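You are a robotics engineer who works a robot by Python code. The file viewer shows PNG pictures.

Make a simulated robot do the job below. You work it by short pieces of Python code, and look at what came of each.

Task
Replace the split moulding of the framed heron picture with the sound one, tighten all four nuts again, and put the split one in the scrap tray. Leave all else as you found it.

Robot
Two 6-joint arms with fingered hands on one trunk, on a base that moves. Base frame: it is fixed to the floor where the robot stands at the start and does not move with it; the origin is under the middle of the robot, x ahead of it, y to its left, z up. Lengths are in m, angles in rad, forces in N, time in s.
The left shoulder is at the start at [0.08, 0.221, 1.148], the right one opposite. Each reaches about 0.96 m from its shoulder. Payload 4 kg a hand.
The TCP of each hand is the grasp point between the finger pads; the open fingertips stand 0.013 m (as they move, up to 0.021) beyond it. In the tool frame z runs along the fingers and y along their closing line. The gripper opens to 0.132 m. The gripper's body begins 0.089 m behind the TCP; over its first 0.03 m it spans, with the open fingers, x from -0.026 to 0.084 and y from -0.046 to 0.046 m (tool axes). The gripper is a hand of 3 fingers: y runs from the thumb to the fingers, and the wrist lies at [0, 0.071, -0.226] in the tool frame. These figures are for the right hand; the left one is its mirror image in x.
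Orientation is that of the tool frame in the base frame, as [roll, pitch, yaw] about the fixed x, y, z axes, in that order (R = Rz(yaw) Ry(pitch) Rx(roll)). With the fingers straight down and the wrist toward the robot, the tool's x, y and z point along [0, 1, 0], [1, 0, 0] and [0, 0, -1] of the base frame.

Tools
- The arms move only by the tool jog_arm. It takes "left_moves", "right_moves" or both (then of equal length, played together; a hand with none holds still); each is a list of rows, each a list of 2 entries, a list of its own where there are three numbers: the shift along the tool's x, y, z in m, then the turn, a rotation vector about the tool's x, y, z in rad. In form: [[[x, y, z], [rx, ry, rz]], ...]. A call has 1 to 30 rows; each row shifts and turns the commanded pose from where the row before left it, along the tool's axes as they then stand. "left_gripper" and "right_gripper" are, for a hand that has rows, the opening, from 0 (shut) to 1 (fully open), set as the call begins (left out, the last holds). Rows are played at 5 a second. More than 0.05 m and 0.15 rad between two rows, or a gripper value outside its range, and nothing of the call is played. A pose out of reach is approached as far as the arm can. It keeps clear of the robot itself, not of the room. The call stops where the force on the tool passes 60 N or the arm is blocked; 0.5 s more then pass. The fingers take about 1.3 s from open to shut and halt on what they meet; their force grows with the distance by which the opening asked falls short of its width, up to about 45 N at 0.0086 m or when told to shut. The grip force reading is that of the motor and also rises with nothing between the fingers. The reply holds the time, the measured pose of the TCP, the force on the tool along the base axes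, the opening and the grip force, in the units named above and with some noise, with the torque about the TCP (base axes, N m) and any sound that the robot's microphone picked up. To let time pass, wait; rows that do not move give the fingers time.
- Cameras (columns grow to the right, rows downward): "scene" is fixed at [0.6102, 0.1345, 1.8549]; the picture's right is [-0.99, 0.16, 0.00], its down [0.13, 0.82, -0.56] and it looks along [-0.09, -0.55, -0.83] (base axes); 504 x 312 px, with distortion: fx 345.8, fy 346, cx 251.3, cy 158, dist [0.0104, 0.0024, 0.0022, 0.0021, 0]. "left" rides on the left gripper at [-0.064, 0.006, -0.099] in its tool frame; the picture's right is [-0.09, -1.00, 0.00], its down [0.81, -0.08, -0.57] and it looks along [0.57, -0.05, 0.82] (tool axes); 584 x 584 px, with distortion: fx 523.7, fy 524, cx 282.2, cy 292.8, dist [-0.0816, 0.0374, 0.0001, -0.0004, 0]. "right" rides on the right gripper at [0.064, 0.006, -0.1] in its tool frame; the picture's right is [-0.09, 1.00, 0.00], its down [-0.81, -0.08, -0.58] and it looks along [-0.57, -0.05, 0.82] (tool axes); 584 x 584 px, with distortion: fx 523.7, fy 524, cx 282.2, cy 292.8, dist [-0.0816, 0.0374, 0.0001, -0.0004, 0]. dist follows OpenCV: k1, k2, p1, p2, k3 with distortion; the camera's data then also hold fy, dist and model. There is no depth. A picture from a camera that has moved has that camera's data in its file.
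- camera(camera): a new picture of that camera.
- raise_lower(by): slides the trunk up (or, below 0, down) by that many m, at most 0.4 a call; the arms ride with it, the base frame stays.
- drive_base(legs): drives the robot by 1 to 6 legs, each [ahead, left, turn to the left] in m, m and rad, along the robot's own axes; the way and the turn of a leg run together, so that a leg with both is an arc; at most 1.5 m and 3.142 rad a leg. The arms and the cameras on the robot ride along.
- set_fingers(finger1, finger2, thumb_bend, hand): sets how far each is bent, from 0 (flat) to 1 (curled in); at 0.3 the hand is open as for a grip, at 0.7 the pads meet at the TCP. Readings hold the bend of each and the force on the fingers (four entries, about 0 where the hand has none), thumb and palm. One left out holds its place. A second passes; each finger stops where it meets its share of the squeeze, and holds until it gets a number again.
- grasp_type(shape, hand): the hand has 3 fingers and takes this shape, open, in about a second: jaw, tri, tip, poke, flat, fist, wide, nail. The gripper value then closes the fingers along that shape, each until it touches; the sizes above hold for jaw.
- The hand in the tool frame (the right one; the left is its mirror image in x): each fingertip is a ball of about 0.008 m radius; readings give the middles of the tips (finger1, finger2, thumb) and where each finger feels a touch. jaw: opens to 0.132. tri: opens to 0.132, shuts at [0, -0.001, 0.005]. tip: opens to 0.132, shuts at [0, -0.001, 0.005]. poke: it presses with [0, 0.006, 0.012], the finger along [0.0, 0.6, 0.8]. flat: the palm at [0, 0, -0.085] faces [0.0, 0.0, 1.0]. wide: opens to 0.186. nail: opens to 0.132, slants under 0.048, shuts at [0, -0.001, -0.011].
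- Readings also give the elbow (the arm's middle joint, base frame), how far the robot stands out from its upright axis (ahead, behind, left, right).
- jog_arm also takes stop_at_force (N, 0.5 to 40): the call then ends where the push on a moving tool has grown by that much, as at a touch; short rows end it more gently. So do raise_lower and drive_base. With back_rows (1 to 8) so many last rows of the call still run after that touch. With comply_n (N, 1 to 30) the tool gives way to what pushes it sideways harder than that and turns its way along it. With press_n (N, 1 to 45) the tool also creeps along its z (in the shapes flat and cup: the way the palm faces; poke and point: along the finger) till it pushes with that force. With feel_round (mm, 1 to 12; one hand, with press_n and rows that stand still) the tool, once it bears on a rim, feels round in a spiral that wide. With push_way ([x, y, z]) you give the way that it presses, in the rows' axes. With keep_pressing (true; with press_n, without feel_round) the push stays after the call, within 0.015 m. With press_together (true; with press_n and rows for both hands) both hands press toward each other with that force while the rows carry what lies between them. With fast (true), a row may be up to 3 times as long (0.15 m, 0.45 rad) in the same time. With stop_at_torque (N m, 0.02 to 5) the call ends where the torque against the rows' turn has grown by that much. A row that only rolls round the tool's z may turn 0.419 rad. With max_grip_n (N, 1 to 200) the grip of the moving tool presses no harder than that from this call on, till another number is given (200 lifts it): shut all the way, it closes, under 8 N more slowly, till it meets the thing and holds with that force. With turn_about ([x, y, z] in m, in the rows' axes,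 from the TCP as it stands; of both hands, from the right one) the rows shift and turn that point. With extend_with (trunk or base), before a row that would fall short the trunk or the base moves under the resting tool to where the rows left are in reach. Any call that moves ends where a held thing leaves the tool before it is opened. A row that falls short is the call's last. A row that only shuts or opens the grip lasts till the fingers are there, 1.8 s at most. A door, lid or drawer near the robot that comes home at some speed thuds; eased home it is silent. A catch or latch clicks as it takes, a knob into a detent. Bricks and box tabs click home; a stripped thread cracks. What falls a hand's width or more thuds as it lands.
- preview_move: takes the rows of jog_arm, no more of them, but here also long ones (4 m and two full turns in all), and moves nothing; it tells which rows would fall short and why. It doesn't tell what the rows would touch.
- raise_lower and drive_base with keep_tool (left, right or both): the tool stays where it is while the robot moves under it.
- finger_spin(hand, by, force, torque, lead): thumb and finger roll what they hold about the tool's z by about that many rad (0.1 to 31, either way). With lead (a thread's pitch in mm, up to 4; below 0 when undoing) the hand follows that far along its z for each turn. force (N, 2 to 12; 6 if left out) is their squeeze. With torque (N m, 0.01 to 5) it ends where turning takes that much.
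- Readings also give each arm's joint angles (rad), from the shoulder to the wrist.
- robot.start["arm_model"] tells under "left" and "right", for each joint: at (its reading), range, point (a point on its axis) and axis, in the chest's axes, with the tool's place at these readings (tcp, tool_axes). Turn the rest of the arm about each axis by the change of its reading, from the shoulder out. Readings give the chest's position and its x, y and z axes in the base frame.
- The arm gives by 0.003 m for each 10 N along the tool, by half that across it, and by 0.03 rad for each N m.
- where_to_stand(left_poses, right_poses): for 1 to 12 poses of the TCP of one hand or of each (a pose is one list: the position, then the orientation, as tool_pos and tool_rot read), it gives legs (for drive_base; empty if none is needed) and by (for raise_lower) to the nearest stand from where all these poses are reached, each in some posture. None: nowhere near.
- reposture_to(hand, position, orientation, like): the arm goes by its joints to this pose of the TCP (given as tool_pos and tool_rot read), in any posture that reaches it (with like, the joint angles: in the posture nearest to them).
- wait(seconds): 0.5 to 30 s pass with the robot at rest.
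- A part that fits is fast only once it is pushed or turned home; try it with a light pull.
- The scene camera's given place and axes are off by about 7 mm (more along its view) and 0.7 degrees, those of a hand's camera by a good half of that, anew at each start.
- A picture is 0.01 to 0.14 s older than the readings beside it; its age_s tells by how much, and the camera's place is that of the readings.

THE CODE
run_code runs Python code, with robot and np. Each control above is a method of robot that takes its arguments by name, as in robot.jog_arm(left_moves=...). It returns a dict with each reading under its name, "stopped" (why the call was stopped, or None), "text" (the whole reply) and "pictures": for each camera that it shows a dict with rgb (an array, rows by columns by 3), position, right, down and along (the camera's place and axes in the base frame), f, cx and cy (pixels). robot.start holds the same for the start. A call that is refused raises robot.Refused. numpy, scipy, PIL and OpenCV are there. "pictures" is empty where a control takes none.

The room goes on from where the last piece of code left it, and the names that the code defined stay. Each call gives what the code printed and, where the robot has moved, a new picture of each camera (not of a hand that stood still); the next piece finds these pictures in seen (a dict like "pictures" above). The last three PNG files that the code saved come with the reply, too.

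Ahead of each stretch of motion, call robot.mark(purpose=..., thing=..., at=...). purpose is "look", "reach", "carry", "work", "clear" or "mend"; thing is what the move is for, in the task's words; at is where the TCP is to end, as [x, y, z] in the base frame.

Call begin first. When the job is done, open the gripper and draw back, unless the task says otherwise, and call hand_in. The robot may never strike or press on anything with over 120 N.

Request:
begin()

```text
The code runs in /workdir/runs/start0.
clock: 0.0
left_tool_pos: [0.7266, 0.2197, 0.5847]
left_tool_rot: [2.643, 0.0, 1.573]
left_ft_force: [-0.6, -0.2, -0.1]
left_ft_torque: [0.01, 0.0, -0.01]
left_width: 0.1319
left_grasp_force: 0.1
left_shape: jaw
left_bend: [0.3, 0.3, 0.3]
left_finger forces: [0.0, 0.0, 0.0, 0.0, 0.0, 0.1]
left_fingertips: [[-0.0123, 0.0738, 0.0046], [0.0119, 0.0736, 0.0041], [0.0006, -0.0753, 0.0036]]
left_joint angles: [0.0, 0.66, 0.0, 0.859, 0.0, -1.716, 0.002]
left_elbow: [0.3392, 0.2211, 0.8731]
right_tool_pos: [0.2661, -0.2122, 1.191]
right_tool_rot: [-3.139, 0.0, 1.571]
right_ft_force: [0.4, -1.0, 0.2]
right_ft_torque: [0.01, 0.01, 0.0]
right_width: 0.1319
right_grasp_force: 0.1
right_shape: jaw
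right_bend: [0.3, 0.3, 0.3]
right_finger forces: [0.0, 0.1, 0.0, 0.0, 0.1, 0.1]
right_fingertips: [[0.0111, 0.0735, 0.0044], [-0.012, 0.0742, 0.0053], [0.0001, -0.0749, 0.0044]]
right_joint angles: [-0.031, 1.335, 0.0, 2.278, -0.021, 1.974, 0.016]
right_elbow: [0.4552, -0.2111, 1.0958]
trunk travel left (down, up): [-0.4, 0.44]
robot x, y, heading: [-0.0037, 0.0022, 0.001]
stands out: [0.807, 0.29, 0.293, 0.295]
chest position: [0.0041, -0.0009, 1.1476]
chest axes: [[1.0, 0.0, -0.0034], [0.0, 1.0, 0.0], [0.0034, 0.0, 1.0]]
at 0 s; pictures: scene, right, left
```

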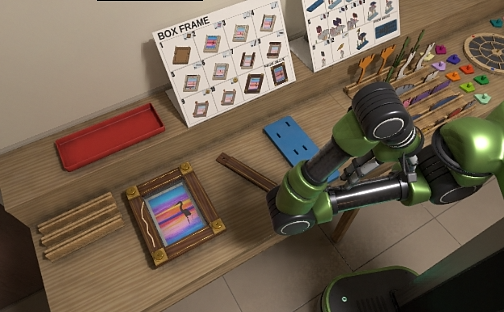

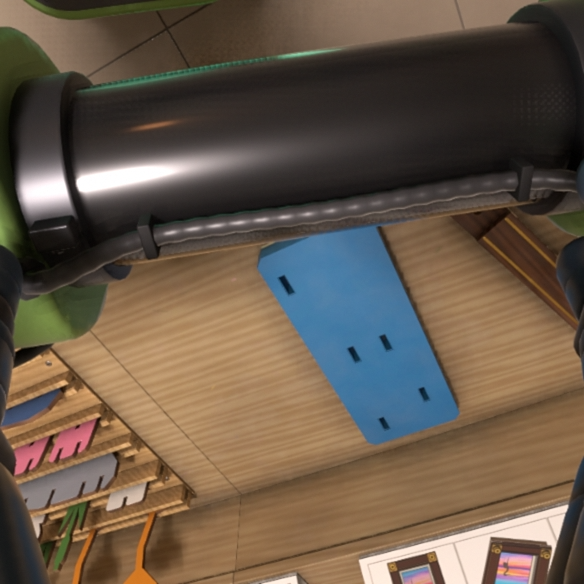

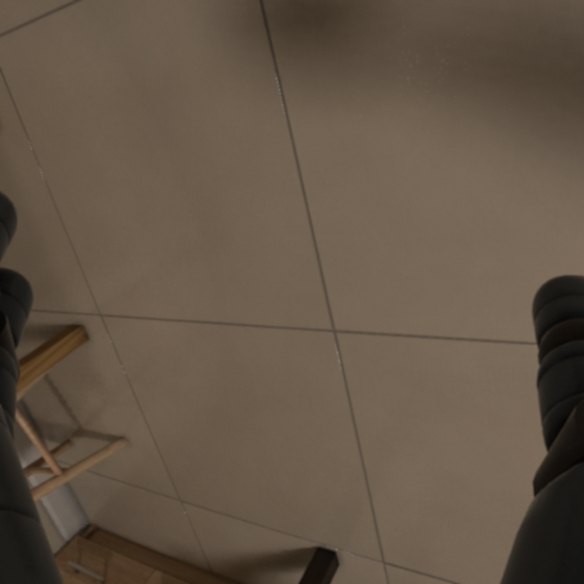

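```python
from PIL import Image
import cv2, json
s=robot.start
print([k for k in s.keys()])
print(json.dumps(s['arm_model'],default=lambda o:np.array(o).tolist()))
for k,v in s['pictures'].items():
    print(k,{a:(b if a!='rgb' else b.shape) for a,b in v.items()})
im=Image.fromarray(s['pictures']['scene']['rgb'])
im.resize((1512,936),Image.LANCZOS).save('a.png')
im.crop((100,140,290,290)).resize((1330,1050),Image.BICUBIC).save('b.png')
im.crop((145,0,315,135)).resize((1360,1080),Image.BICUBIC).save('c.png')
```

```text
['stopped', 'text', 'clock', 'left_tool_pos', 'left_tool_rot', 'left_ft_force', 'left_ft_torque', 'left_width', 'left_grasp_force', 'left_shape', 'left_bend', 'left_finger forces', 'left_fingertips', 'left_joint angles', 'left_elbow', 'right_tool_pos', 'right_tool_rot', 'right_ft_force', 'right_ft_torque', 'right_width', 'right_grasp_force', 'right_shape', 'right_bend', 'right_finger forces', 'right_fingertips', 'right_joint angles', 'right_elbow', 'trunk travel left (down, up)', 'robot x, y, heading', 'stands out', 'chest position', 'chest axes', 'pictures', 'arm_model']
{"left": {"at": [0.00017, 0.65973, 0.0, 0.85923, 0.00035, -1.71479, 0.00122], "range": [[-1.8675, 1.8675], [-1.15192, 2.16421], [0.0, 0.0], [0.03491, 2.56563], [-2.86234, 2.86234], [-2.00713, 2.00713], [-3.00197, 3.00197]], "point": [[0.0758, 0.2208, 0.104], [0.0762, 0.2208, 0.0004], [0.1454, 0.2208, -0.0883], [0.3369, 0.2208, -0.2718], [0.4444, 0.2208, -0.315], [0.6767, 0.2209, -0.3262], [0.6633, 0.2208, -0.3949]], "axis": [[-0.0034, 0.0, 1.0], [0.0001, -1.0, 0.0], [0.0, 0.0, 0.0], [0.0001, -1.0, 0.0], [-0.9988, -0.0001, 0.0484], [0.0001, -1.0, 0.0003], [0.1912, 0.0003, 0.9815]], "slides": [false, false, false, false, false, false, false], "tcp": [0.7241, 0.2209, -0.5578], "tool_axes":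 [[-0.0014, 1.0, 0.0], [0.8748, 0.0012, 0.4844], [0.4844, 0.0007, -0.8748]]}, "right": {"at": [-0.03054, 1.33588, 0.0, 2.27818, -0.02129, 1.97344, 0.01518], "range": [[-1.8675, 1.8675], [-1.15192, 2.16421], [0.0, 0.0], [0.03491, 2.56563], [-2.86234, 2.86234], [-2.00713, 2.00713], [-3.00197, 3.00197]], "point": [[0.0758, -0.2209, 0.104], [0.0762, -0.2209, 0.0004], [0.1856, -0.2175, -0.0254], [0.4497, -0.2095, -0.0487], [0.4333, -0.2099, 0.066], [0.3268, -0.2132, 0.2727], [0.2821, -0.2132, 0.2188]], "axis": [[0.0034, 0.0, -1.0], [0.0305, -0.9995, 0.0001], [0.0, 0.0, 0.0], [0.0305, -0.9995, 0.0001], [-0.4579, -0.0139, 0.8889], [0.0116, -0.9999, -0.0097], [-0.6385, 0.0, -0.7696]], "slides": [false, false, false, false, false, false, false], "tcp": [0.2573, -0.2132, 0.0467], "tool_axes": [[0.0, 1.0, 0.0], [1.0, 0.0, 0.0056], [0.0056, 0.0, -1.0]]}}
scene {'position': array([0.6102, 0.1345, 1.8549]), 'right': array([-0.9869,  0.1616,  0.    ]), 'down': array([ 0.1337,  0.8163, -0.5619]), 'along': array([-0.0908, -0.5545, -0.8272]), 'f': 345.8, 'cx': 251.3, 'cy': 158.0, 'fy': 346.0, 'dist': array([0.0104, 0.0024, 0.0022, 0.0021, 0.    ]), 'model': 'radial', 'age_s': 0.108, 'rgb': (312, 504, 3)}
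right {'position': array([ 0.271 , -0.1491,  1.2897]), 'right': array([ 0.9957, -0.093 , -0.0021]), 'down': array([-0.0749, -0.814 ,  0.5759]), 'along': array([-0.0552, -0.5733, -0.8175]), 'f': 523.7, 'cx': 282.2, 'cy': 292.8, 'fy': 524.0, 'dist': array([-0.0816,  0.0374,  0.0001, -0.0004,  0.    ]), 'model': 'radial', 'age_s': 0.125, 'rgb': (584, 584, 3)}
left {'position': array([0.6872, 0.1566, 0.6754]), 'right': array([-0.8741, -0.0942, -0.4767]), 'down': array([-0.3434,  0.8137,  0.4689]), 'along': array([ 0.3437,  0.5736, -0.7436]), 'f': 523.7, 'cx': 282.2, 'cy': 292.8, 'fy': 524.0, 'dist': array([-0.0816,  0.0374,  0.0001, -0.0004,  0.    ]), 'model': 'radial', 'age_s': 0.113, 'rgb': (584, 584, 3)}
at 0 s; pictures: a.png, b.png, c.png
```

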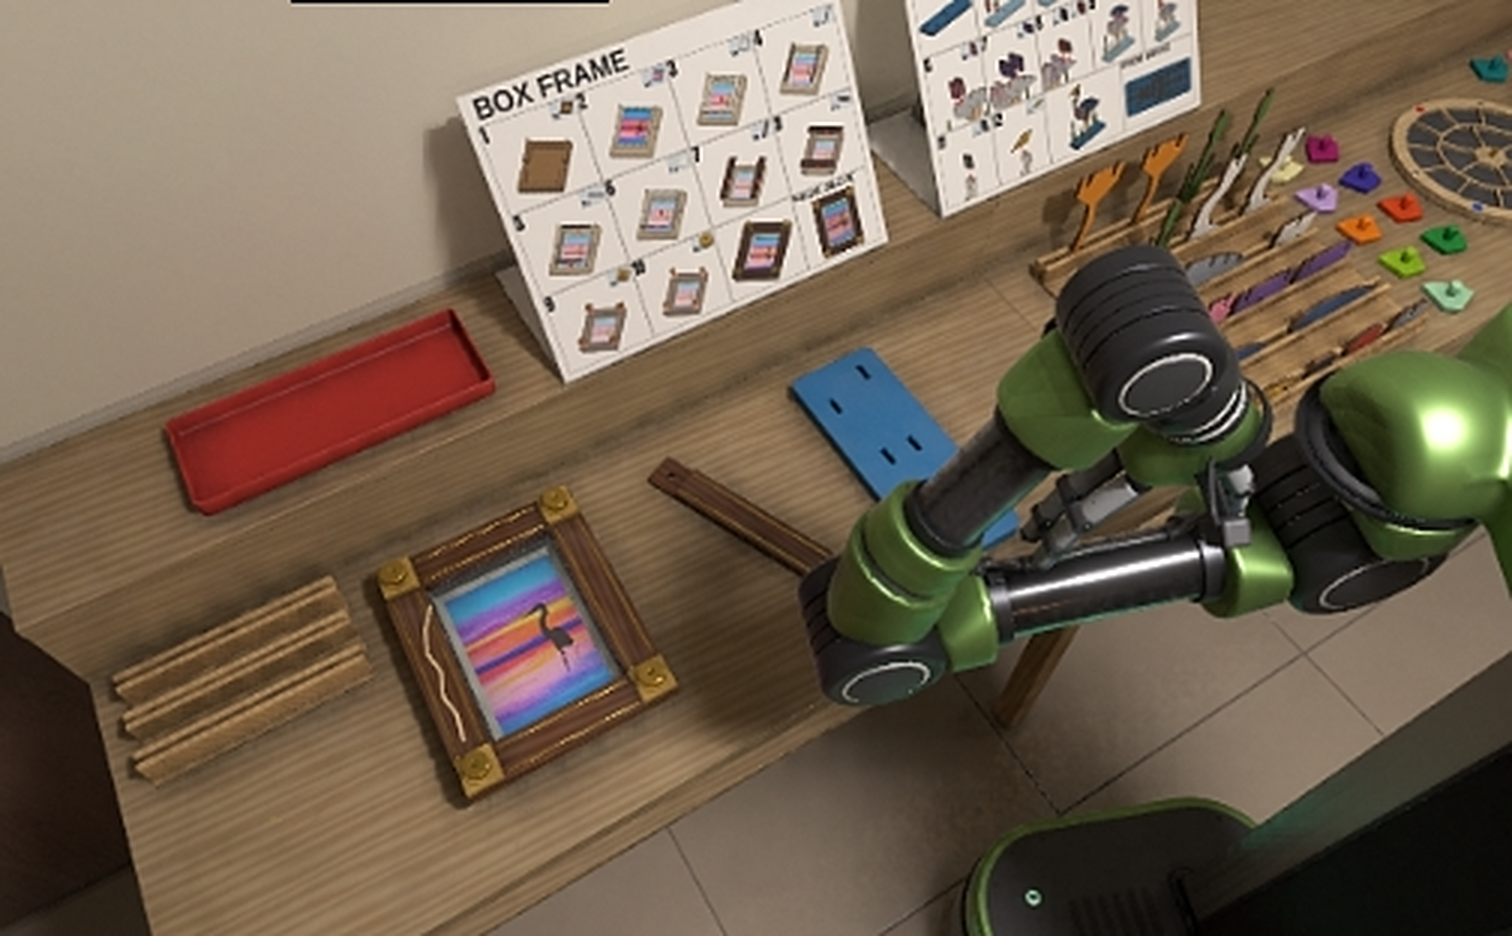

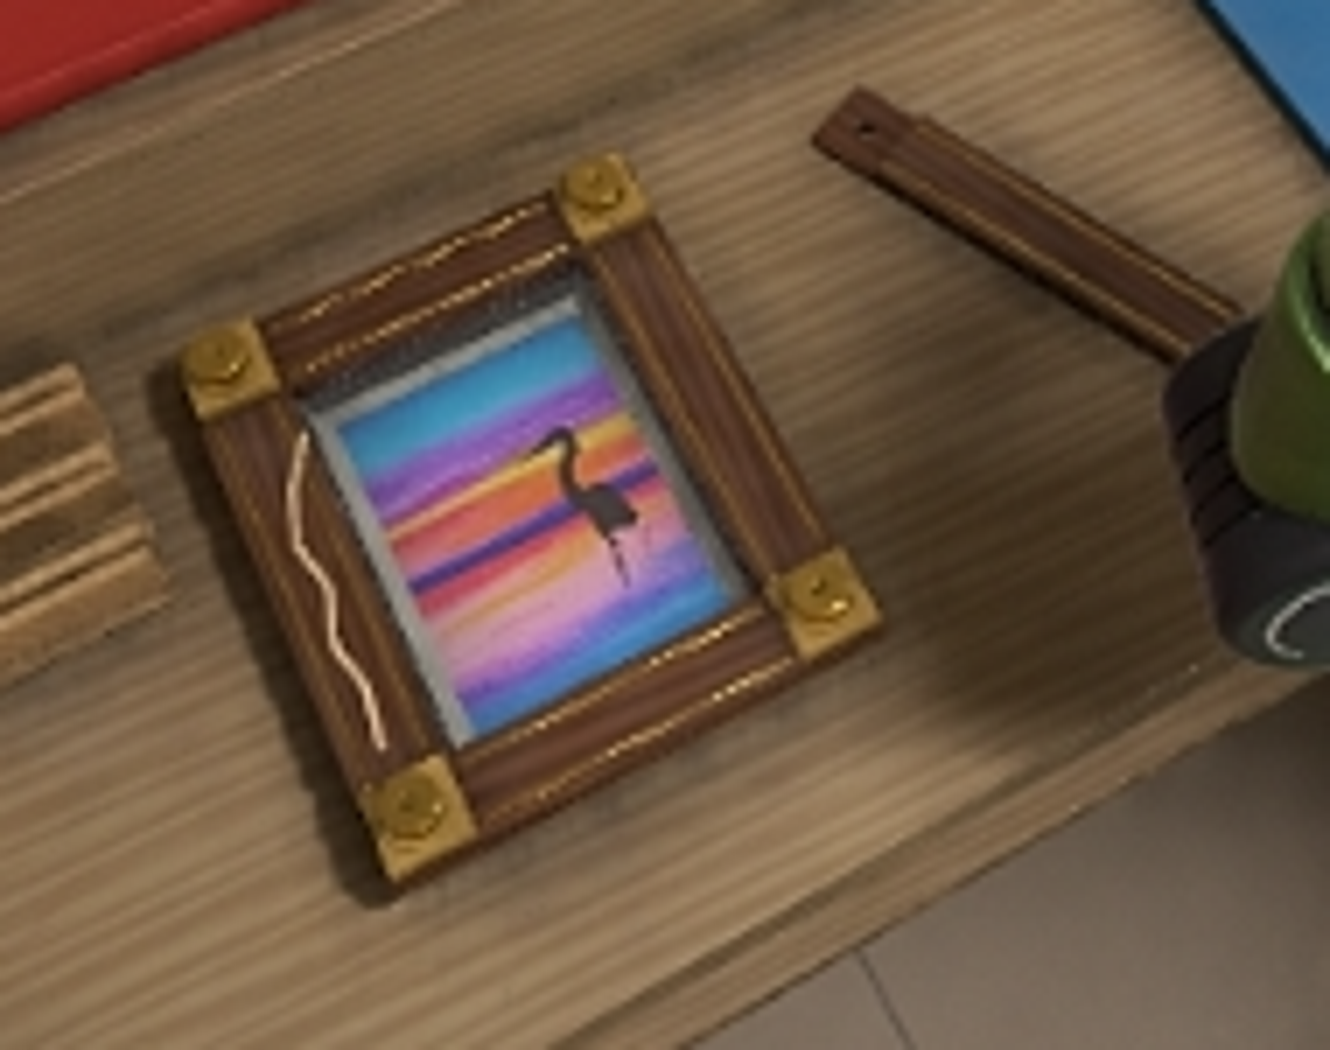

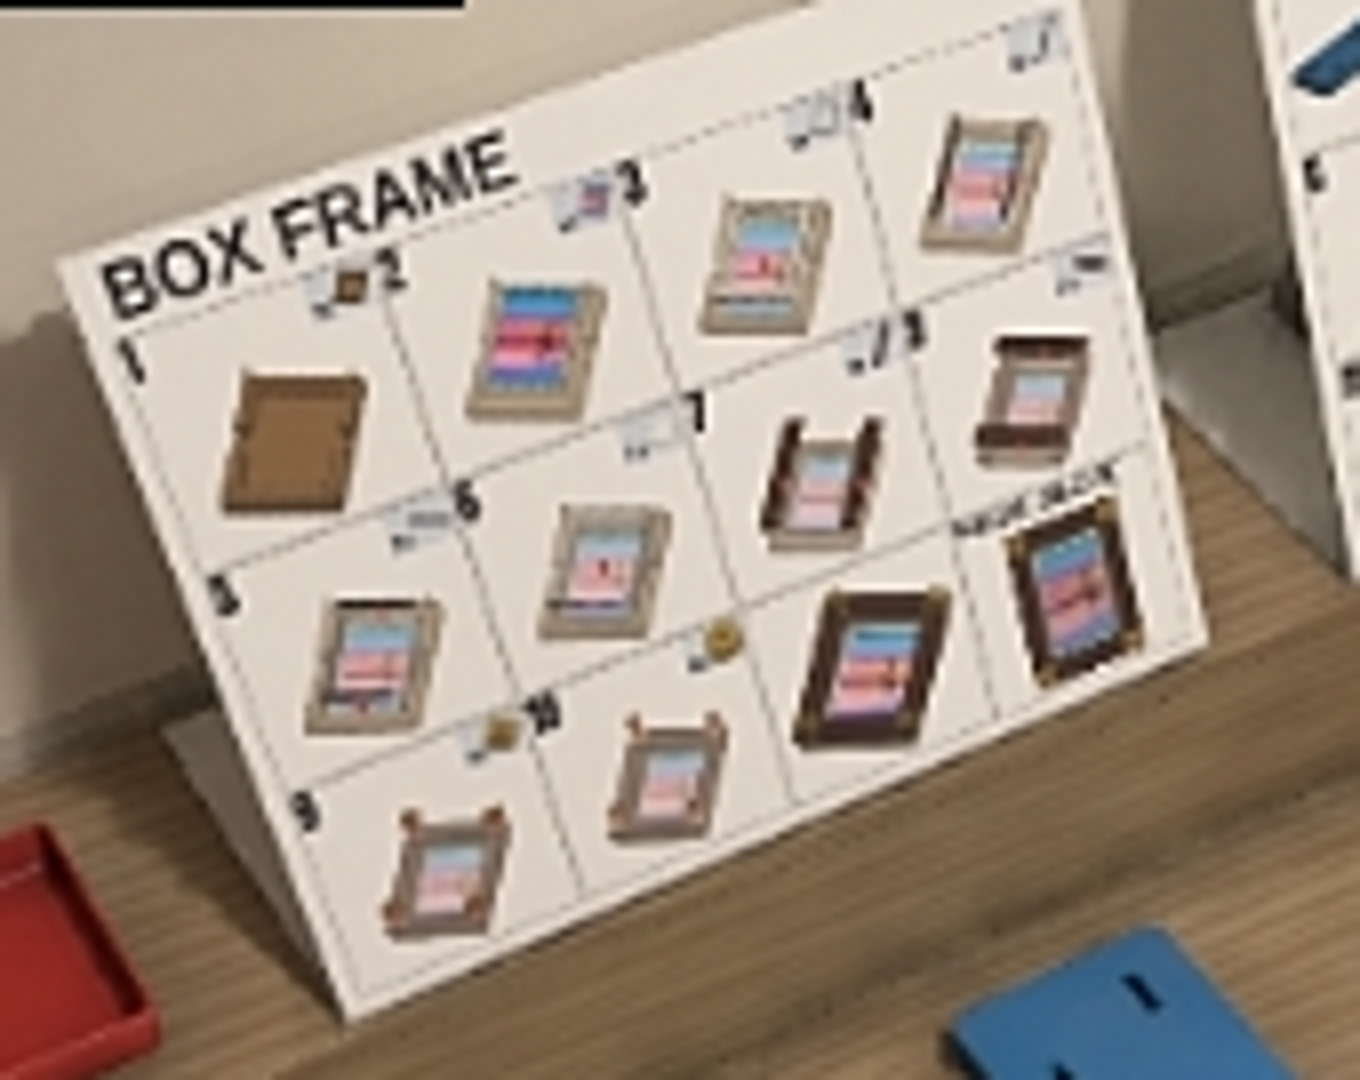

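```python
from scipy.spatial.transform import Rotation as Rot
np.set_printoptions(precision=4,suppress=True,linewidth=150)
def Kmat(c): return np.array([[c['f'],0,c['cx']],[0,c.get('fy',c['f']),c['cy']],[0,0,1.]])
def Rcam(c): return np.array([c['right'],c['down'],c['along']]).T
def ray(c,uv):
    p=cv2.undistortPoints(np.array([[uv]],float),Kmat(c),np.array(c['dist'],float))[0,0]
    d=Rcam(c)@np.array([p[0],p[1],1]); return np.array(c['position']),d/np.linalg.norm(d)
def onz(c,uv,z):
    o,d=ray(c,uv); return o+d*(z-o[2])/d[2]
def proj(c,P):
    P=np.atleast_2d(np.array(P,float)); X=(P-c['position'])@Rcam(c)
    uv,_=cv2.projectPoints(X.reshape(-1,1,3),np.zeros(3),np.zeros(3),Kmat(c),np.array(c['dist'],float)); return uv[:,0]
def tri(obs):
    A=np.zeros((3,3));b=np.zeros(3);rs=[]
    for c,uv in obs:
        o,d=ray(c,uv);M=np.eye(3)-np.outer(d,d);A+=M;b+=M@o;rs.append((M,o))
    p=np.linalg.solve(A,b); return p,[round(float(np.linalg.norm(M@(p-o))),4) for M,o in rs]
def ortho(c,z,x0,x1,y0,y1,res):
    # image: up = +x , left = +y
    xs=np.arange(x1,x0,-res);ys=np.arange(y1,y0,-res)
    X,Y=np.meshgrid(xs,ys,indexing='ij');P=np.stack([X.ravel(),Y.ravel(),np.full(X.size,z)],1)
    uv=proj(c,P).reshape(X.shape+(2,)).astype(np.float32)
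    return cv2.remap(c['rgb'],uv[...,0],uv[...,1],cv2.INTER_CUBIC)
S0=s['pictures']['scene'];R0=s['pictures']['right']
f=lambda u,v:((u+.5)/3-.5,(v+.5)/3-.5)
for a,b in [((863,372),(383,423)),((836,406),(423,394)),((913,442),(353,354)),((887,455),(385,342))]:
    print(tri([(S0,f(*a)),(R0,b)]))
```

```text
(array([ 0.3457, -0.6594,  0.8608]), [0.0031, 0.0031])
(array([ 0.3906, -0.6085,  0.8655]), [0.0033, 0.0033])
(array([ 0.3105, -0.5454,  0.8586]), [0.004, 0.004])
(array([ 0.3454, -0.5307,  0.8598]), [0.0043, 0.0043])
at 0 s; pictures: none, as the robot has not moved
```

```python
o=ortho(S0,0.86,-0.4,1.5,-1.3,0.2,0.0015)
o=np.ascontiguousarray(o)
for x in np.arange(-0.4,1.5,0.1):
    r=int((1.5-x)/0.0015);cv2.line(o,(0,r),(o.shape[1],r),(255,255,255),1);cv2.putText(o,'%.1f'%x,(2,r-2),0,0.5,(255,255,0),1)
for y in np.arange(-1.3,0.2,0.1):
    c=int((0.2-y)/0.0015);cv2.line(o,(c,0),(c,o.shape[0]),(255,255,255),1);cv2.putText(o,'%.1f'%y,(c+2,12),0,0.5,(255,255,0),1)
Image.fromarray(o).save('a.png')
g=lambda u,v:((u+.5)/7-.5+100,(v+.5)/7-.5+140)
for n,p in dict(farL=(220,357),farR=(595,183),nearR=(820,595),nearL=(410,803)).items(): print(n,onz(S0,g(*p),0.89))
print(onz(S0,g(866,128),0.865))
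```

```text
farL [ 0.901  -0.4512  0.89  ]
farR [ 0.7283 -0.5177  0.89  ]
nearR [ 0.6449 -0.2925  0.89  ]
nearL [ 0.8183 -0.2301  0.89  ]
[ 0.5972 -0.5454  0.865 ]
at 0 s; pictures: a.png
```

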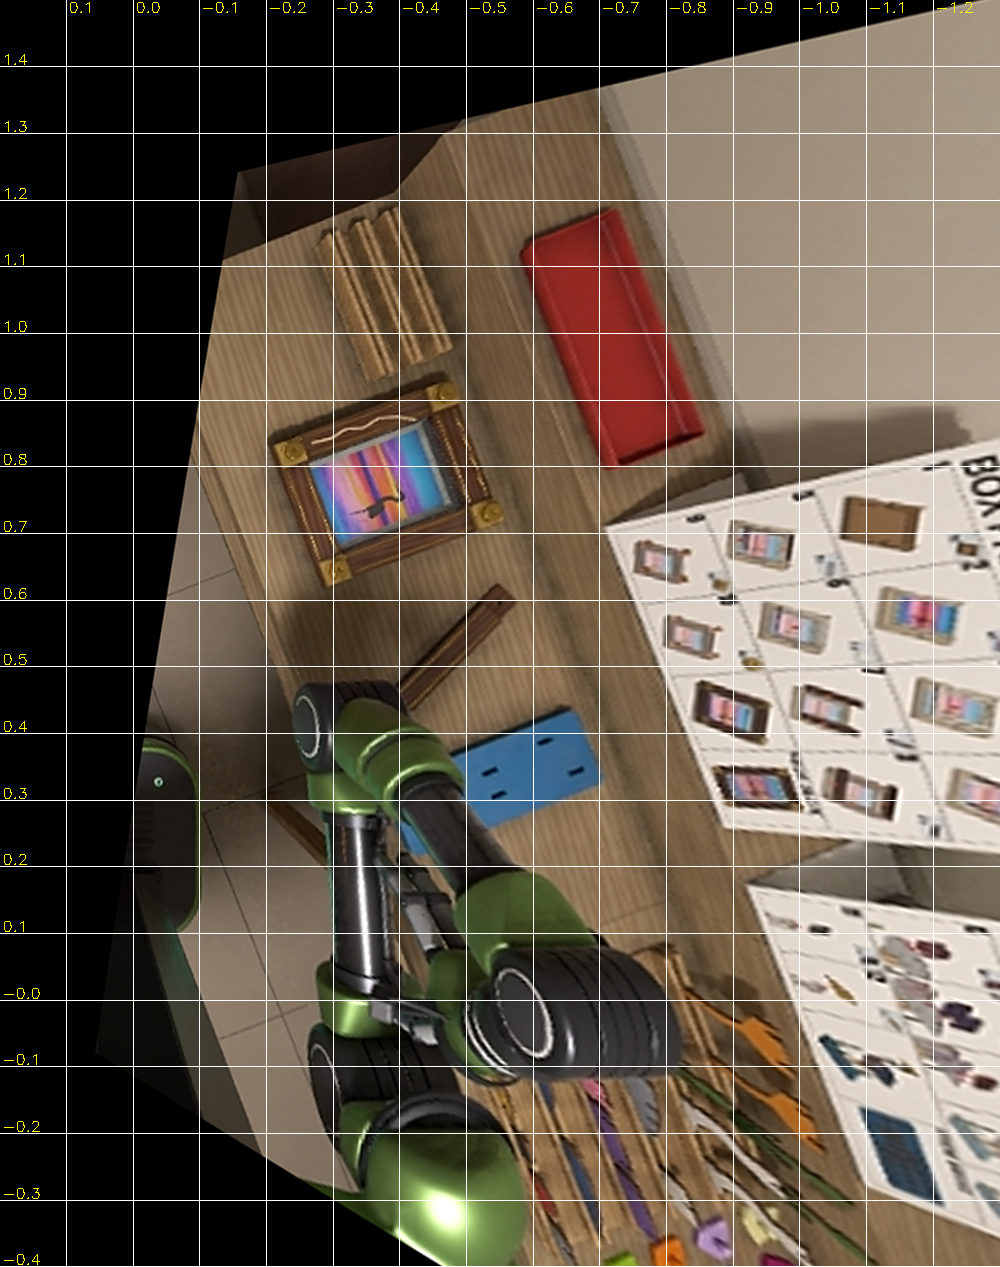

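```python
L0=s['pictures']['left']
for uv in [(85,330),(125,440),(327,550),(88,525),(230,583)]: print(uv,onz(L0,uv,0))
# bench edge
for uv in [(520,900),(700,800),(850,715)]: print('edge',onz(S0,f(*uv),0.857))
for uv in [(100,690),(150,930)]: print('end',onz(S0,f(*uv),0.857))
for uv in [(1010,722)]: print('leg',onz(S0,f(*uv),0.0))
AM=s['arm_model']
def fk(side,q):
    m=AM[side];R=np.eye(3);t=np.zeros(3);pts=[]
    for i in range(7):
        p=np.array(m['point'][i]);a=np.array(m['axis'][i])
        pts.append(R@p+t)
        if np.linalg.norm(a)<.5: continue
        Ri=Rot.from_rotvec(a/np.linalg.norm(a)*(q[i]-m['at'][i])).as_matrix()
        t=t+R@(p-Ri@p);R=R@Ri
    return R@np.array(m['tcp'])+t, R@np.array(m['tool_axes']).T, np.array(pts)
from scipy.optimize import least_squares
def ik(side,p,Rt,q0):
    m=AM[side];idx=[0,1,3,4,5,6];rg=np.array(m['range'])[idx]
    def res(x):
        q=np.zeros(7);q[idx]=x;pp,RR,_=fk(side,q)
        return np.r_[pp-p,0.3*Rot.from_matrix(RR@Rt.T).as_rotvec()]
    x0=np.clip(np.array(q0)[idx],rg[:,0]+1e-3,rg[:,1]-1e-3)
    r=least_squares(res,x0,bounds=(rg[:,0],rg[:,1]));q=np.zeros(7);q[idx]=r.x
    return q,np.linalg.norm(r.fun)
def Rdown(yaw):  # yaw = direction of the tool's y axis
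    y=np.array([np.cos(yaw),np.sin(yaw),0]);z=np.array([0,0,-1.]);return np.array([np.cross(y,z),y,z]).T
print(Rdown(0))
for side,sg in(('left',1),('right',-1)):
  for dz in(-0.45,-0.6):
    for x in (0.45,0.6,0.75):
      for yaw in (-1.57,0,1.57):
        q,e=ik(side,np.array([x,sg*0.08,dz]),Rdown(yaw),AM['left']['at'])
        print(side,dz,x,yaw,q.round(2),round(e,3),fk(side,q)[2][3].round(2))
```

```text
(85, 330) [1.5203 1.0102 0.    ]
(125, 440) [1.43   1.3668 0.    ]
(327, 550) [0.8046 1.349  0.    ]
(88, 525) [1.6905 2.0459 0.    ]
(230, 583) [1.0618 1.7994 0.    ]
edge [ 0.7868 -0.1095  0.857 ]
edge [ 0.6134 -0.1723  0.857 ]
edge [ 0.4536 -0.2321  0.857 ]
end [ 1.2015 -0.3827  0.857 ]
end [ 1.1137 -0.1388  0.857 ]
leg [ 0.0293 -0.4866 -0.    ]
[[-0.  1.  0.]
 [ 1.  0.  0.]
 [ 0.  0. -1.]]
left -0.45 0.45 -1.57 [-0.46  0.08  0.    1.91 -0.74 -2.01 -1.51] 0.074 [ 0.14  0.19 -0.37]
left -0.45 0.45 0 [-0.32  1.07  0.    0.03  0.22 -2.01  0.34] 0.163 [ 0.41  0.11 -0.14]
left -0.45 0.45 1.57 [-0.19  0.08  0.    2.04  0.72 -1.87  2.07] 0.0 [ 0.14  0.21 -0.37]
left -0.45 0.6 -1.57 [-0.38  0.55  0.    1.33 -0.73 -2.01 -1.49] 0.018 [ 0.29  0.14 -0.3 ]
left -0.45 0.6 0 [-0.23  1.19  0.    0.03  0.16 -2.01  0.25] 0.053 [ 0.43  0.14 -0.1 ]
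left -0.45 0.6 1.57 [-0.13  0.45  0.    1.51  0.71 -1.79  1.93] 0.0 [ 0.27  0.19 -0.32]
left -0.45 0.75 -1.57 [-0.3   1.16  0.    0.21 -0.66 -1.58 -1.2 ] 0.016 [ 0.42  0.11 -0.11]
left -0.45 0.75 0 [-0.19  1.18  0.    0.21  0.13 -1.96  0.2 ] 0.054 [ 0.43  0.15 -0.11]
left -0.45 0.75 1.57 [-0.1   1.01  0.    0.49  0.7  -1.46  1.61] 0.0 [ 0.41  0.19 -0.17]
left -0.6 0.45 -1.57 [-0.52  0.13  0.    1.53 -0.65 -1.96 -1.22] 0.0 [ 0.15  0.18 -0.37]
left -0.6 0.45 0 [-0.33  0.21  0.    1.27  0.25 -2.01  0.41] 0.073 [ 0.19  0.18 -0.36]
left -0.6 0.45 1.57 [-0.19 -0.01  0.    1.69  0.68 -1.54  1.78] 0.0 [ 0.11  0.21 -0.37]
left -0.6 0.6 -1.57 [-0.38  0.55  0.    0.91 -0.65 -1.73 -1.2 ] 0.0 [ 0.29  0.14 -0.3 ]
left -0.6 0.6 0 [-0.23  0.81  0.    0.43  0.16 -1.93  0.23] 0.0 [ 0.37  0.15 -0.23]
left -0.6 0.6 1.57 [-0.13  0.42  0.    1.12  0.7  -1.46  1.65] 0.0 [ 0.26  0.2  -0.33]
left -0.6 0.75 -1.57 [-0.3   0.96  0.    0.21 -0.67 -1.34 -1.05] 0.064 [ 0.39  0.12 -0.18]
left -0.6 0.75 0 [-0.19  0.99  0.    0.21  0.12 -1.7   0.17] 0.099 [ 0.41  0.16 -0.17]
left -0.6 0.75 1.57 [-0.11  0.95  0.    0.21  0.77 -1.12  1.34] 0.044 [ 0.4   0.19 -0.19]
right -0.45 0.45 -1.57 [-0.19  0.08  0.    2.04  0.72 -1.87  2.07] 0.0 [ 0.14 -0.21 -0.37]
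right -0.45 0.45 0 [-0.32  1.07  0.    0.03  0.22 -2.01  0.34] 0.163 [ 0.41 -0.11 -0.14]
right -0.45 0.45 1.57 [-0.46  0.08  0.    1.91 -0.74 -2.01 -1.51] 0.074 [ 0.14 -0.19 -0.37]
right -0.45 0.6 -1.57 [-0.13  0.45  0.    1.51  0.71 -1.79  1.93] 0.0 [ 0.27 -0.19 -0.32]
right -0.45 0.6 0 [-0.23  1.19  0.    0.03  0.16 -2.01  0.25] 0.053 [ 0.43 -0.14 -0.1 ]
right -0.45 0.6 1.57 [-0.38  0.55  0.    1.33 -0.73 -2.01 -1.49] 0.018 [ 0.29 -0.14 -0.3 ]
right -0.45 0.75 -1.57 [-0.1   1.01  0.    0.49  0.7  -1.46  1.61] 0.0 [ 0.41 -0.19 -0.17]
right -0.45 0.75 0 [-0.19  1.18  0.    0.21  0.13 -1.96  0.2 ] 0.055 [ 0.43 -0.15 -0.11]
right -0.45 0.75 1.57 [-0.3   1.16  0.    0.21 -0.66 -1.58 -1.2 ] 0.016 [ 0.42 -0.11 -0.11]
right -0.6 0.45 -1.57 [-0.19 -0.01  0.    1.69  0.69 -1.54  1.78] 0.0 [ 0.11 -0.21 -0.37]
right -0.6 0.45 0 [-0.33  0.21  0.    1.27  0.25 -2.01  0.41] 0.073 [ 0.19 -0.18 -0.36]
right -0.6 0.45 1.57 [-0.52  0.13  0.    1.53 -0.65 -1.96 -1.22] 0.0 [ 0.15 -0.18 -0.37]
right -0.6 0.6 -1.57 [-0.13  0.42  0.    1.12  0.7  -1.46  1.65] 0.0 [ 0.26 -0.2  -0.33]
right -0.6 0.6 0 [-0.23  0.81  0.    0.43  0.16 -1.92  0.24] 0.0 [ 0.37 -0.15 -0.23]
right -0.6 0.6 1.57 [-0.38  0.55  0.    0.91 -0.65 -1.73 -1.2 ] 0.0 [ 0.29 -0.14 -0.3 ]
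right -0.6 0.75 -1.57 [-0.11  0.95  0.    0.21  0.77 -1.12  1.34] 0.044 [ 0.4  -0.19 -0.19]
right -0.6 0.75 0 [-0.19  0.99  0.    0.21  0.12 -1.7   0.17] 0.099 [ 0.41 -0.16 -0.17]
right -0.6 0.75 1.57 [-0.3   0.96  0.    0.21 -0.67 -1.34 -1.05] 0.064 [ 0.39 -0.12 -0.18]
at 0 s; pictures: none, as the robot has not moved
```

```python
import time
H=np.radians(-69.7);U=np.array([np.cos(H),np.sin(H),0]);V=np.array([-np.sin(H),np.cos(H),0]);RW=np.array([U,V,[0,0,1.]]).T
toW=lambda p:RW.T@np.array(p); toB=lambda p:RW@np.array(p)
im=Image.fromarray(S0['rgb']);im.crop((0,90,180,270)).resize((1260,1260),Image.BICUBIC).save('a.png')
print('riser foot',toW(onz(S0,f(88,683),0.857)),toW(onz(S0,f(985,280),0.857)))
for z in (0.9,0.93,0.96,0.99):
    print(z,'shelf corner',toW(onz(S0,f(18,628),z)),'tray',[toW(onz(S0,f(*p),z+0.02))[:2] for p in [(167,425),(452,312),(494,382),(200,505)]])
for side,sg in(('right',-1),):
  for dz in(-0.42,-0.5):
    for x in (0.42,0.66):
     for y in(-0.2,-0.09,0.0,0.09):
      out=[]
      for yaw in (-3.14,-2.7,-2.3,-1.57,1.57,2.3,2.7,3.14):
        q,e=ik(side,np.array([x,y,dz]),Rdown(yaw),[0,.5,0,1.2,-0.5*np.sign(yaw),-1.2,-yaw*0.9])
        out.append('%s(%.1f %.1f %.1f)'%('ok' if e<1e-3 else 'XX',q[4],q[5],q[6]))
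      print(dz,x,y,' '.join(out))
```

```text
riser foot [0.7898 1.0033 0.857 ] [ 0.7967 -0.1372  0.857 ]
0.9 shelf corner [0.8564 1.0373 0.9   ] tray [array([1.025 , 0.8473]), array([1.0299, 0.5081]), array([0.9011, 0.5043]), array([0.8978, 0.8398])]
0.93 shelf corner [0.8322 1.0242 0.93  ] tray [array([0.9949, 0.84  ]), array([0.9996, 0.5117]), array([0.8749, 0.508 ]), array([0.8718, 0.8327])]
0.96 shelf corner [0.808 1.011 0.96 ] tray [array([0.9647, 0.8327]), array([0.9693, 0.5153]), array([0.8487, 0.5117]), array([0.8457, 0.8256])]
0.99 shelf corner [0.7838 0.9979 0.99  ] tray [array([0.9346, 0.8254]), array([0.939 , 0.5188]), array([0.8226, 0.5153]), array([0.8196, 0.8185])]
-0.42 0.42 -0.2 XX(0.1 -1.5 3.0) ok(0.3 -1.6 2.8) ok(0.6 -1.8 2.4) XX(0.8 -2.0 1.9) XX(-0.8 -2.0 -1.8) ok(-0.6 -1.8 -2.3) ok(-0.4 -1.6 -2.7) XX(-0.1 -1.5 -3.0)
-0.42 0.42 -0.09 XX(0.1 -1.4 3.0) XX(0.1 -1.5 3.0) ok(0.4 -1.6 2.7) ok(0.8 -2.0 2.1) XX(-0.8 -2.0 -1.6) ok(-0.8 -2.0 -2.1) ok(-0.6 -1.8 -2.4) ok(-0.3 -1.6 -2.8)
-0.42 0.42 0.0 XX(0.2 -1.4 3.0) XX(0.1 -1.5 3.0) ok(0.2 -1.6 2.9) ok(0.7 -1.8 2.3) XX(-0.7 -2.0 -1.4) XX(-0.8 -2.0 -2.0) ok(-0.7 -1.8 -2.3) ok(-0.4 -1.6 -2.6)
-0.42 0.42 0.09 XX(0.1 -1.4 3.0) XX(0.1 -1.5 3.0) XX(0.1 -1.5 3.0) ok(0.6 -1.7 2.4) XX(-0.6 -2.0 -1.2) XX(-0.8 -2.0 -1.8) ok(-0.7 -1.9 -2.1) ok(-0.5 -1.7 -2.5)
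-0.42 0.66 -0.2 XX(0.1 -1.4 3.0) ok(0.3 -1.4 2.7) ok(0.5 -1.5 2.4) ok(0.7 -1.9 1.7) ok(-0.7 -1.9 -1.7) ok(-0.6 -1.6 -2.3) ok(-0.3 -1.4 -2.7) XX(-0.1 -1.4 -3.0)
-0.42 0.66 -0.09 XX(0.1 -1.3 3.0) ok(0.2 -1.4 2.9) ok(0.4 -1.5 2.5) ok(0.7 -1.8 1.9) ok(-0.7 -2.0 -1.5) ok(-0.6 -1.6 -2.1) ok(-0.5 -1.5 -2.5) ok(-0.2 -1.4 -2.9)
-0.42 0.66 0.0 XX(0.1 -1.3 3.0) XX(0.1 -1.3 3.0) ok(0.3 -1.4 2.6) ok(0.7 -1.7 2.0) ok(-0.7 -2.0 -1.3) ok(-0.7 -1.7 -2.0) ok(-0.5 -1.5 -2.3) ok(-0.3 -1.3 -2.8)
-0.42 0.66 0.09 XX(0.1 -1.2 3.0) XX(0.1 -1.2 3.0) ok(0.3 -1.3 2.8) ok(0.6 -1.5 2.0) XX(-0.6 -1.8 -1.0) ok(-0.7 -1.6 -1.8) ok(-0.6 -1.5 -2.2) ok(-0.4 -1.3 -2.6)
-0.5 0.42 -0.2 XX(0.1 -1.2 3.0) ok(0.3 -1.3 2.7) ok(0.6 -1.5 2.3) ok(0.8 -2.0 1.7) XX(-0.8 -2.0 -1.6) ok(-0.6 -1.6 -2.2) ok(-0.4 -1.4 -2.6) XX(-0.1 -1.3 -3.0)
-0.5 0.42 -0.09 XX(0.2 -1.2 3.0) XX(0.1 -1.3 3.0) ok(0.4 -1.4 2.6) ok(0.7 -1.8 2.0) XX(-0.7 -2.0 -1.4) ok(-0.7 -1.8 -2.0) ok(-0.6 -1.5 -2.3) ok(-0.3 -1.3 -2.7)
-0.5 0.42 0.0 XX(0.3 -1.1 3.0) XX(0.1 -1.2 3.0) ok(0.2 -1.3 2.8) ok(0.6 -1.6 2.1) XX(-0.6 -2.0 -1.2) ok(-0.7 -1.9 -1.8) ok(-0.6 -1.6 -2.1) ok(-0.4 -1.4 -2.5)
-0.5 0.42 0.09 XX(0.3 -1.0 3.0) XX(0.2 -1.2 3.0) XX(0.1 -1.3 3.0) ok(0.6 -1.5 2.3) XX(-0.6 -2.0 -1.0) ok(-0.7 -1.9 -1.7) ok(-0.7 -1.7 -2.0) ok(-0.5 -1.5 -2.4)
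-0.5 0.66 -0.2 XX(0.1 -1.1 3.0) ok(0.3 -1.2 2.7) ok(0.5 -1.4 2.3) ok(0.7 -1.7 1.6) ok(-0.7 -1.8 -1.5) ok(-0.6 -1.4 -2.2) ok(-0.4 -1.2 -2.6) XX(-0.1 -1.2 -3.0)
-0.5 0.66 -0.09 XX(0.1 -1.1 3.0) ok(0.2 -1.2 2.9) ok(0.4 -1.3 2.4) ok(0.7 -1.6 1.7) ok(-0.7 -1.8 -1.4) ok(-0.6 -1.5 -2.0) ok(-0.5 -1.3 -2.4) ok(-0.2 -1.2 -2.9)
-0.5 0.66 0.0 XX(0.2 -1.0 3.0) XX(0.1 -1.1 3.0) ok(0.4 -1.2 2.6) ok(0.7 -1.5 1.8) ok(-0.6 -1.8 -1.1) ok(-0.7 -1.5 -1.8) ok(-0.5 -1.3 -2.2) ok(-0.3 -1.1 -2.7)
-0.5 0.66 0.09 XX(0.4 -0.5 3.0) XX(0.1 -1.0 3.0) ok(0.3 -1.1 2.7) ok(0.7 -1.3 1.9) XX(-0.6 -1.7 -0.9) ok(-0.7 -1.4 -1.6) ok(-0.6 -1.3 -2.0) ok(-0.4 -1.1 -2.5)
at 0 s; pictures: a.png
```

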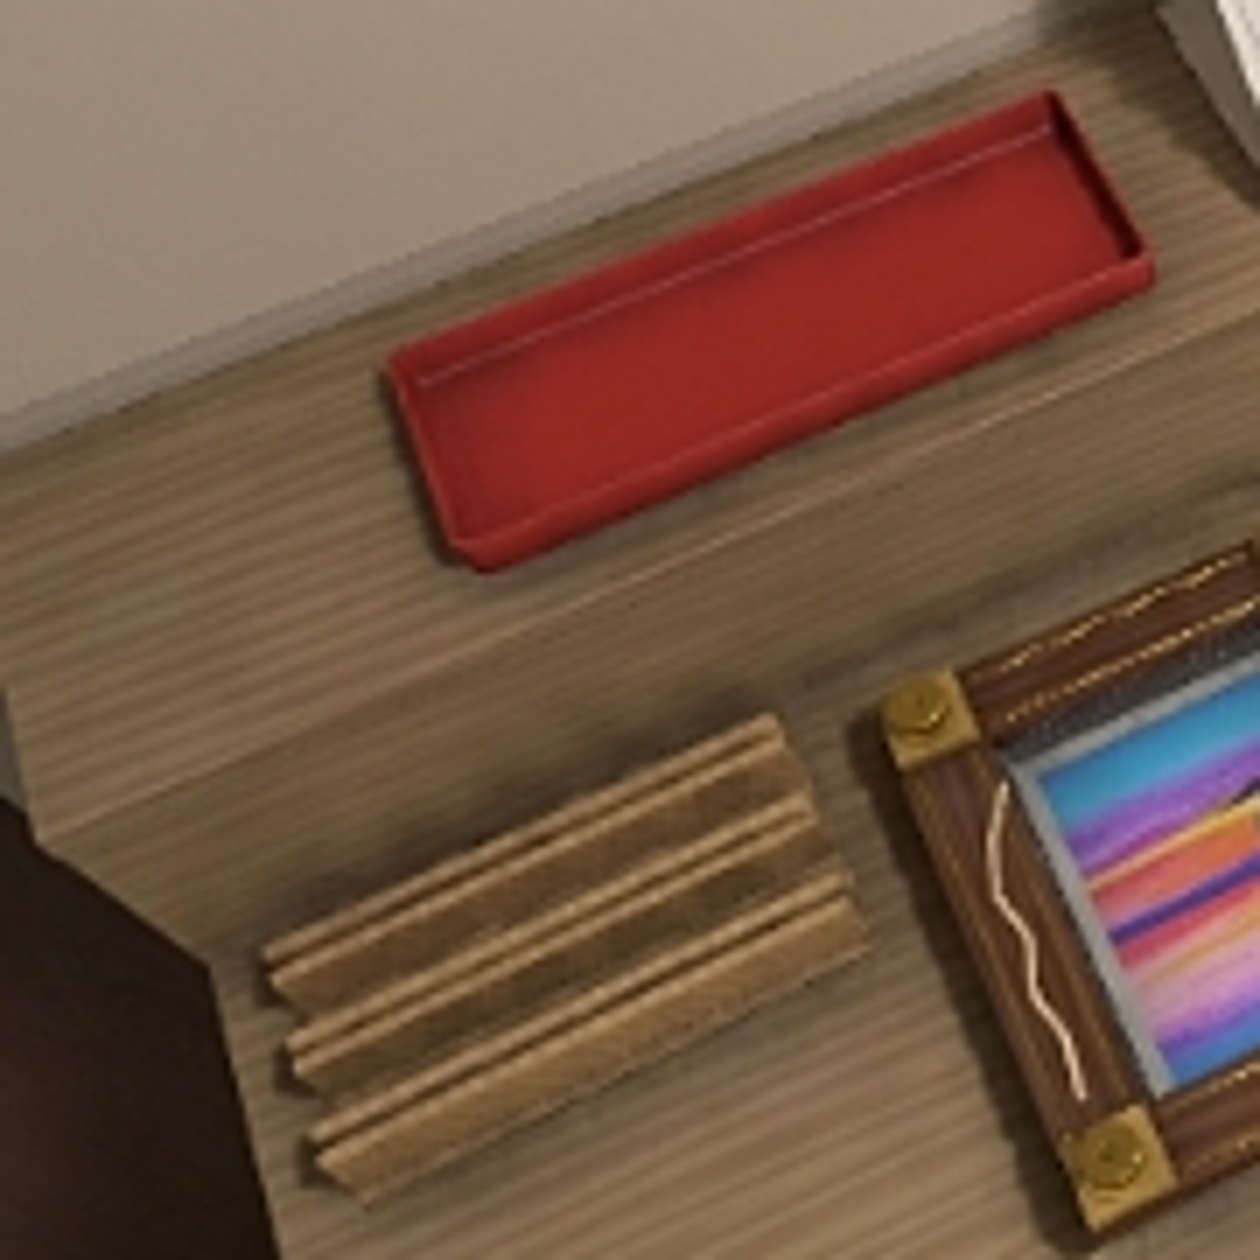

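```python
def rpy(R): return Rot.from_matrix(R).as_euler('xyz').tolist()
def Rof(r,side): return Rot.from_euler('xyz',r[side+'_tool_rot']).as_matrix()
def show(r,side='left'):
    R=RW.T@Rof(r,side)
    print(side,'t',r['clock'],'W',toW(r[side+'_tool_pos']),'yaw %.2f'%np.degrees(np.arctan2(R[1,1],R[0,1])),'z',R[:,2],'F',toW(r[side+'_ft_force']).round(1),'w',r[side+'_width'],'g',r[side+'_grasp_force'],'stop',r['stopped'])
goal=toB([0.60,0.70,1.08])
robot.mark(purpose='reach',thing='nuts of the framed heron picture',at=goal.tolist())
r=robot.raise_lower(by=0.27);show(r);print(r['chest position'])
p=np.array([0.50,0.09,1.08]);Rt=Rdown(np.radians(-170))
q,e=ik('left',p-np.array([0,0,1.418]),Rt,[-0.3,.7,0,1.5,-0.3,-1.4,-2.6]);print(q,e)
q2,e2=ik('left',p-np.array([0,0,1.418]),Rt,[-0.3,.7,0,1.5,0.3,-1.4,2.6]);print(q2,e2)
```

```text
left t 4.0 W [0.0449 0.759  0.8543] yaw 69.83 z [ 0.1664  0.4464 -0.8792] F [-0.  -0.1  0.1] w 0.1319 g 0.0 stop None
[0.0053, 0.0003, 1.4169]
[-0.384   0.2614  0.      2.1853 -0.3577 -1.8159 -2.7848] 1.1472151068932951e-09
[-0.305   0.3334  0.      2.2356 -0.3185 -1.932   3.002 ] 0.1459526277186882
at 4 s; pictures: scene, right, left
```

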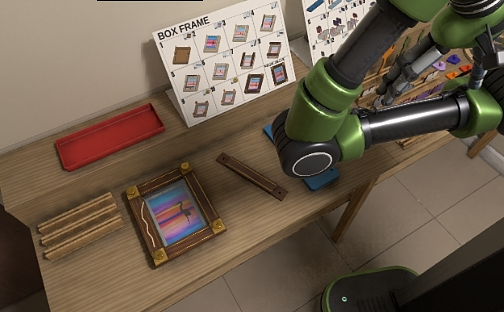

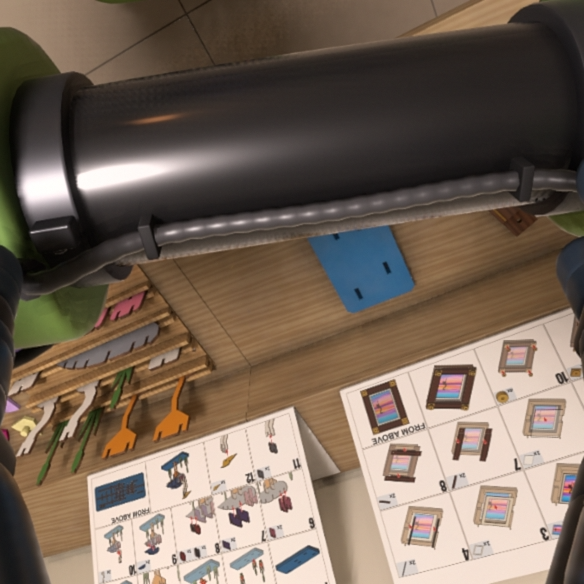

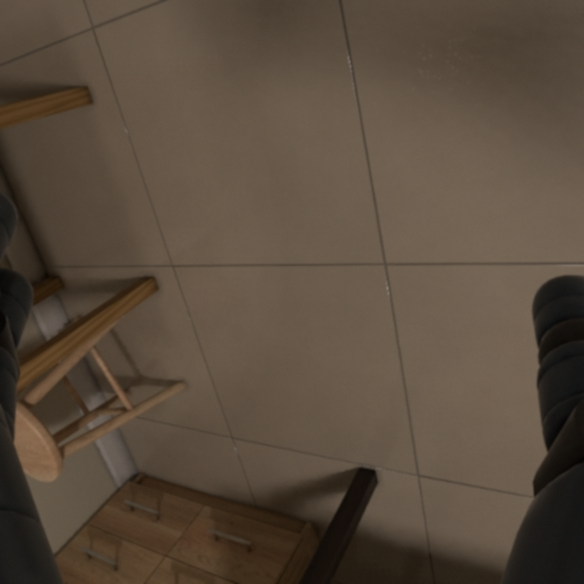

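```python
S1=seen['scene'];R1=seen['right']
Image.fromarray(R1['rgb']).crop((335,310,584,584)).rotate(180).resize((1245,1370),Image.BICUBIC).save('a.png')
r=robot.reposture_to(hand='left',position=p.tolist(),orientation=rpy(Rt),like=q.tolist());show(r);print(r['left_joint angles'],r['stands out'])
th=H;tgt=toB([0.10,0.61,0])[:2]
Vm=np.array([[np.sin(th),-(1-np.cos(th))],[1-np.cos(th),np.sin(th)]])/th
al=np.linalg.solve(Vm,tgt);print(al,tgt)
r=robot.drive_base(legs=[[float(al[0]),float(al[1]),float(th)]]);show(r);print(r['text'])
```

```text
left t 8.4 W [0.09   0.5002 1.0801] yaw -100.23 z [ 0.004  -0.0003 -1.    ] F [ 1.1  1.  -0.3] w 0.1319 g 0.1 stop None
[-0.387, 0.258, 0.0, 2.21, -0.36, -1.831, -2.786] [0.587, 0.29, 0.314, 0.295]
[0.4584 0.472 ] [0.6068 0.1178]
left t 12.9 W [0.6017 0.6962 1.0803] yaw -169.78 z [-0.0004 -0.0011 -1.    ] F [ 0.7 -0.1  0.1] w 0.1319 g 0.0 stop None
clock: 12.9
left_tool_pos: [0.8617, -0.3228, 1.0803]
left_tool_rot: [3.141, -0.001, -2.609]
left_ft_force: [0.2, -0.7, 0.1]
left_ft_torque: [0.02, -0.03, -0.01]
left_width: 0.1319
left_grasp_force: 0.0
left_shape: jaw
left_bend: [0.3, 0.3, 0.3]
left_finger forces: [0.1, 0.0, 0.1, 0.0, 0.0, 0.0]
left_fingertips: [[-0.0123, 0.0738, 0.0046], [0.0119, 0.0736, 0.0041], [0.0006, -0.0753, 0.0036]]
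left_joint angles: [-0.389, 0.257, 0.0, 2.21, -0.363, -1.831, -2.787]
left_elbow: [0.8342, -0.0154, 1.0648]
right_tool_pos: [0.4951, -0.2092, 1.4617]
right_tool_rot: [-3.14, 0.0, 0.358]
right_ft_force: [0.3, -0.2, 0.1]
right_ft_torque: [0.0, -0.01, 0.0]
right_width: 0.1319
right_grasp_force: 0.1
right_shape: jaw
right_bend: [0.3, 0.3, 0.3]
right_finger forces: [0.0, 0.0, 0.1, 0.0, 0.1, 0.0]
right_fingertips: [[0.0111, 0.0735, 0.0044], [-0.012, 0.0742, 0.0053], [0.0001, -0.0749, 0.0044]]
right_joint angles: [-0.031, 1.337, 0.0, 2.276, -0.023, 1.972, 0.016]
right_elbow: [0.5634, -0.3845, 1.3643]
trunk travel left (down, up): [-0.669, 0.171]
robot x, y, heading: [0.6067, 0.1133, -1.209]
stands out: [0.587, 0.29, 0.314, 0.295]
chest position: [0.6037, 0.111, 1.416]
chest axes: [[0.3486, -0.9373, -0.0024], [0.9373, 0.3486, 0.0005], [0.0004, -0.0024, 1.0]]
cut short: leg 1
at 13 s; pictures: scene, right, left, a.png
```

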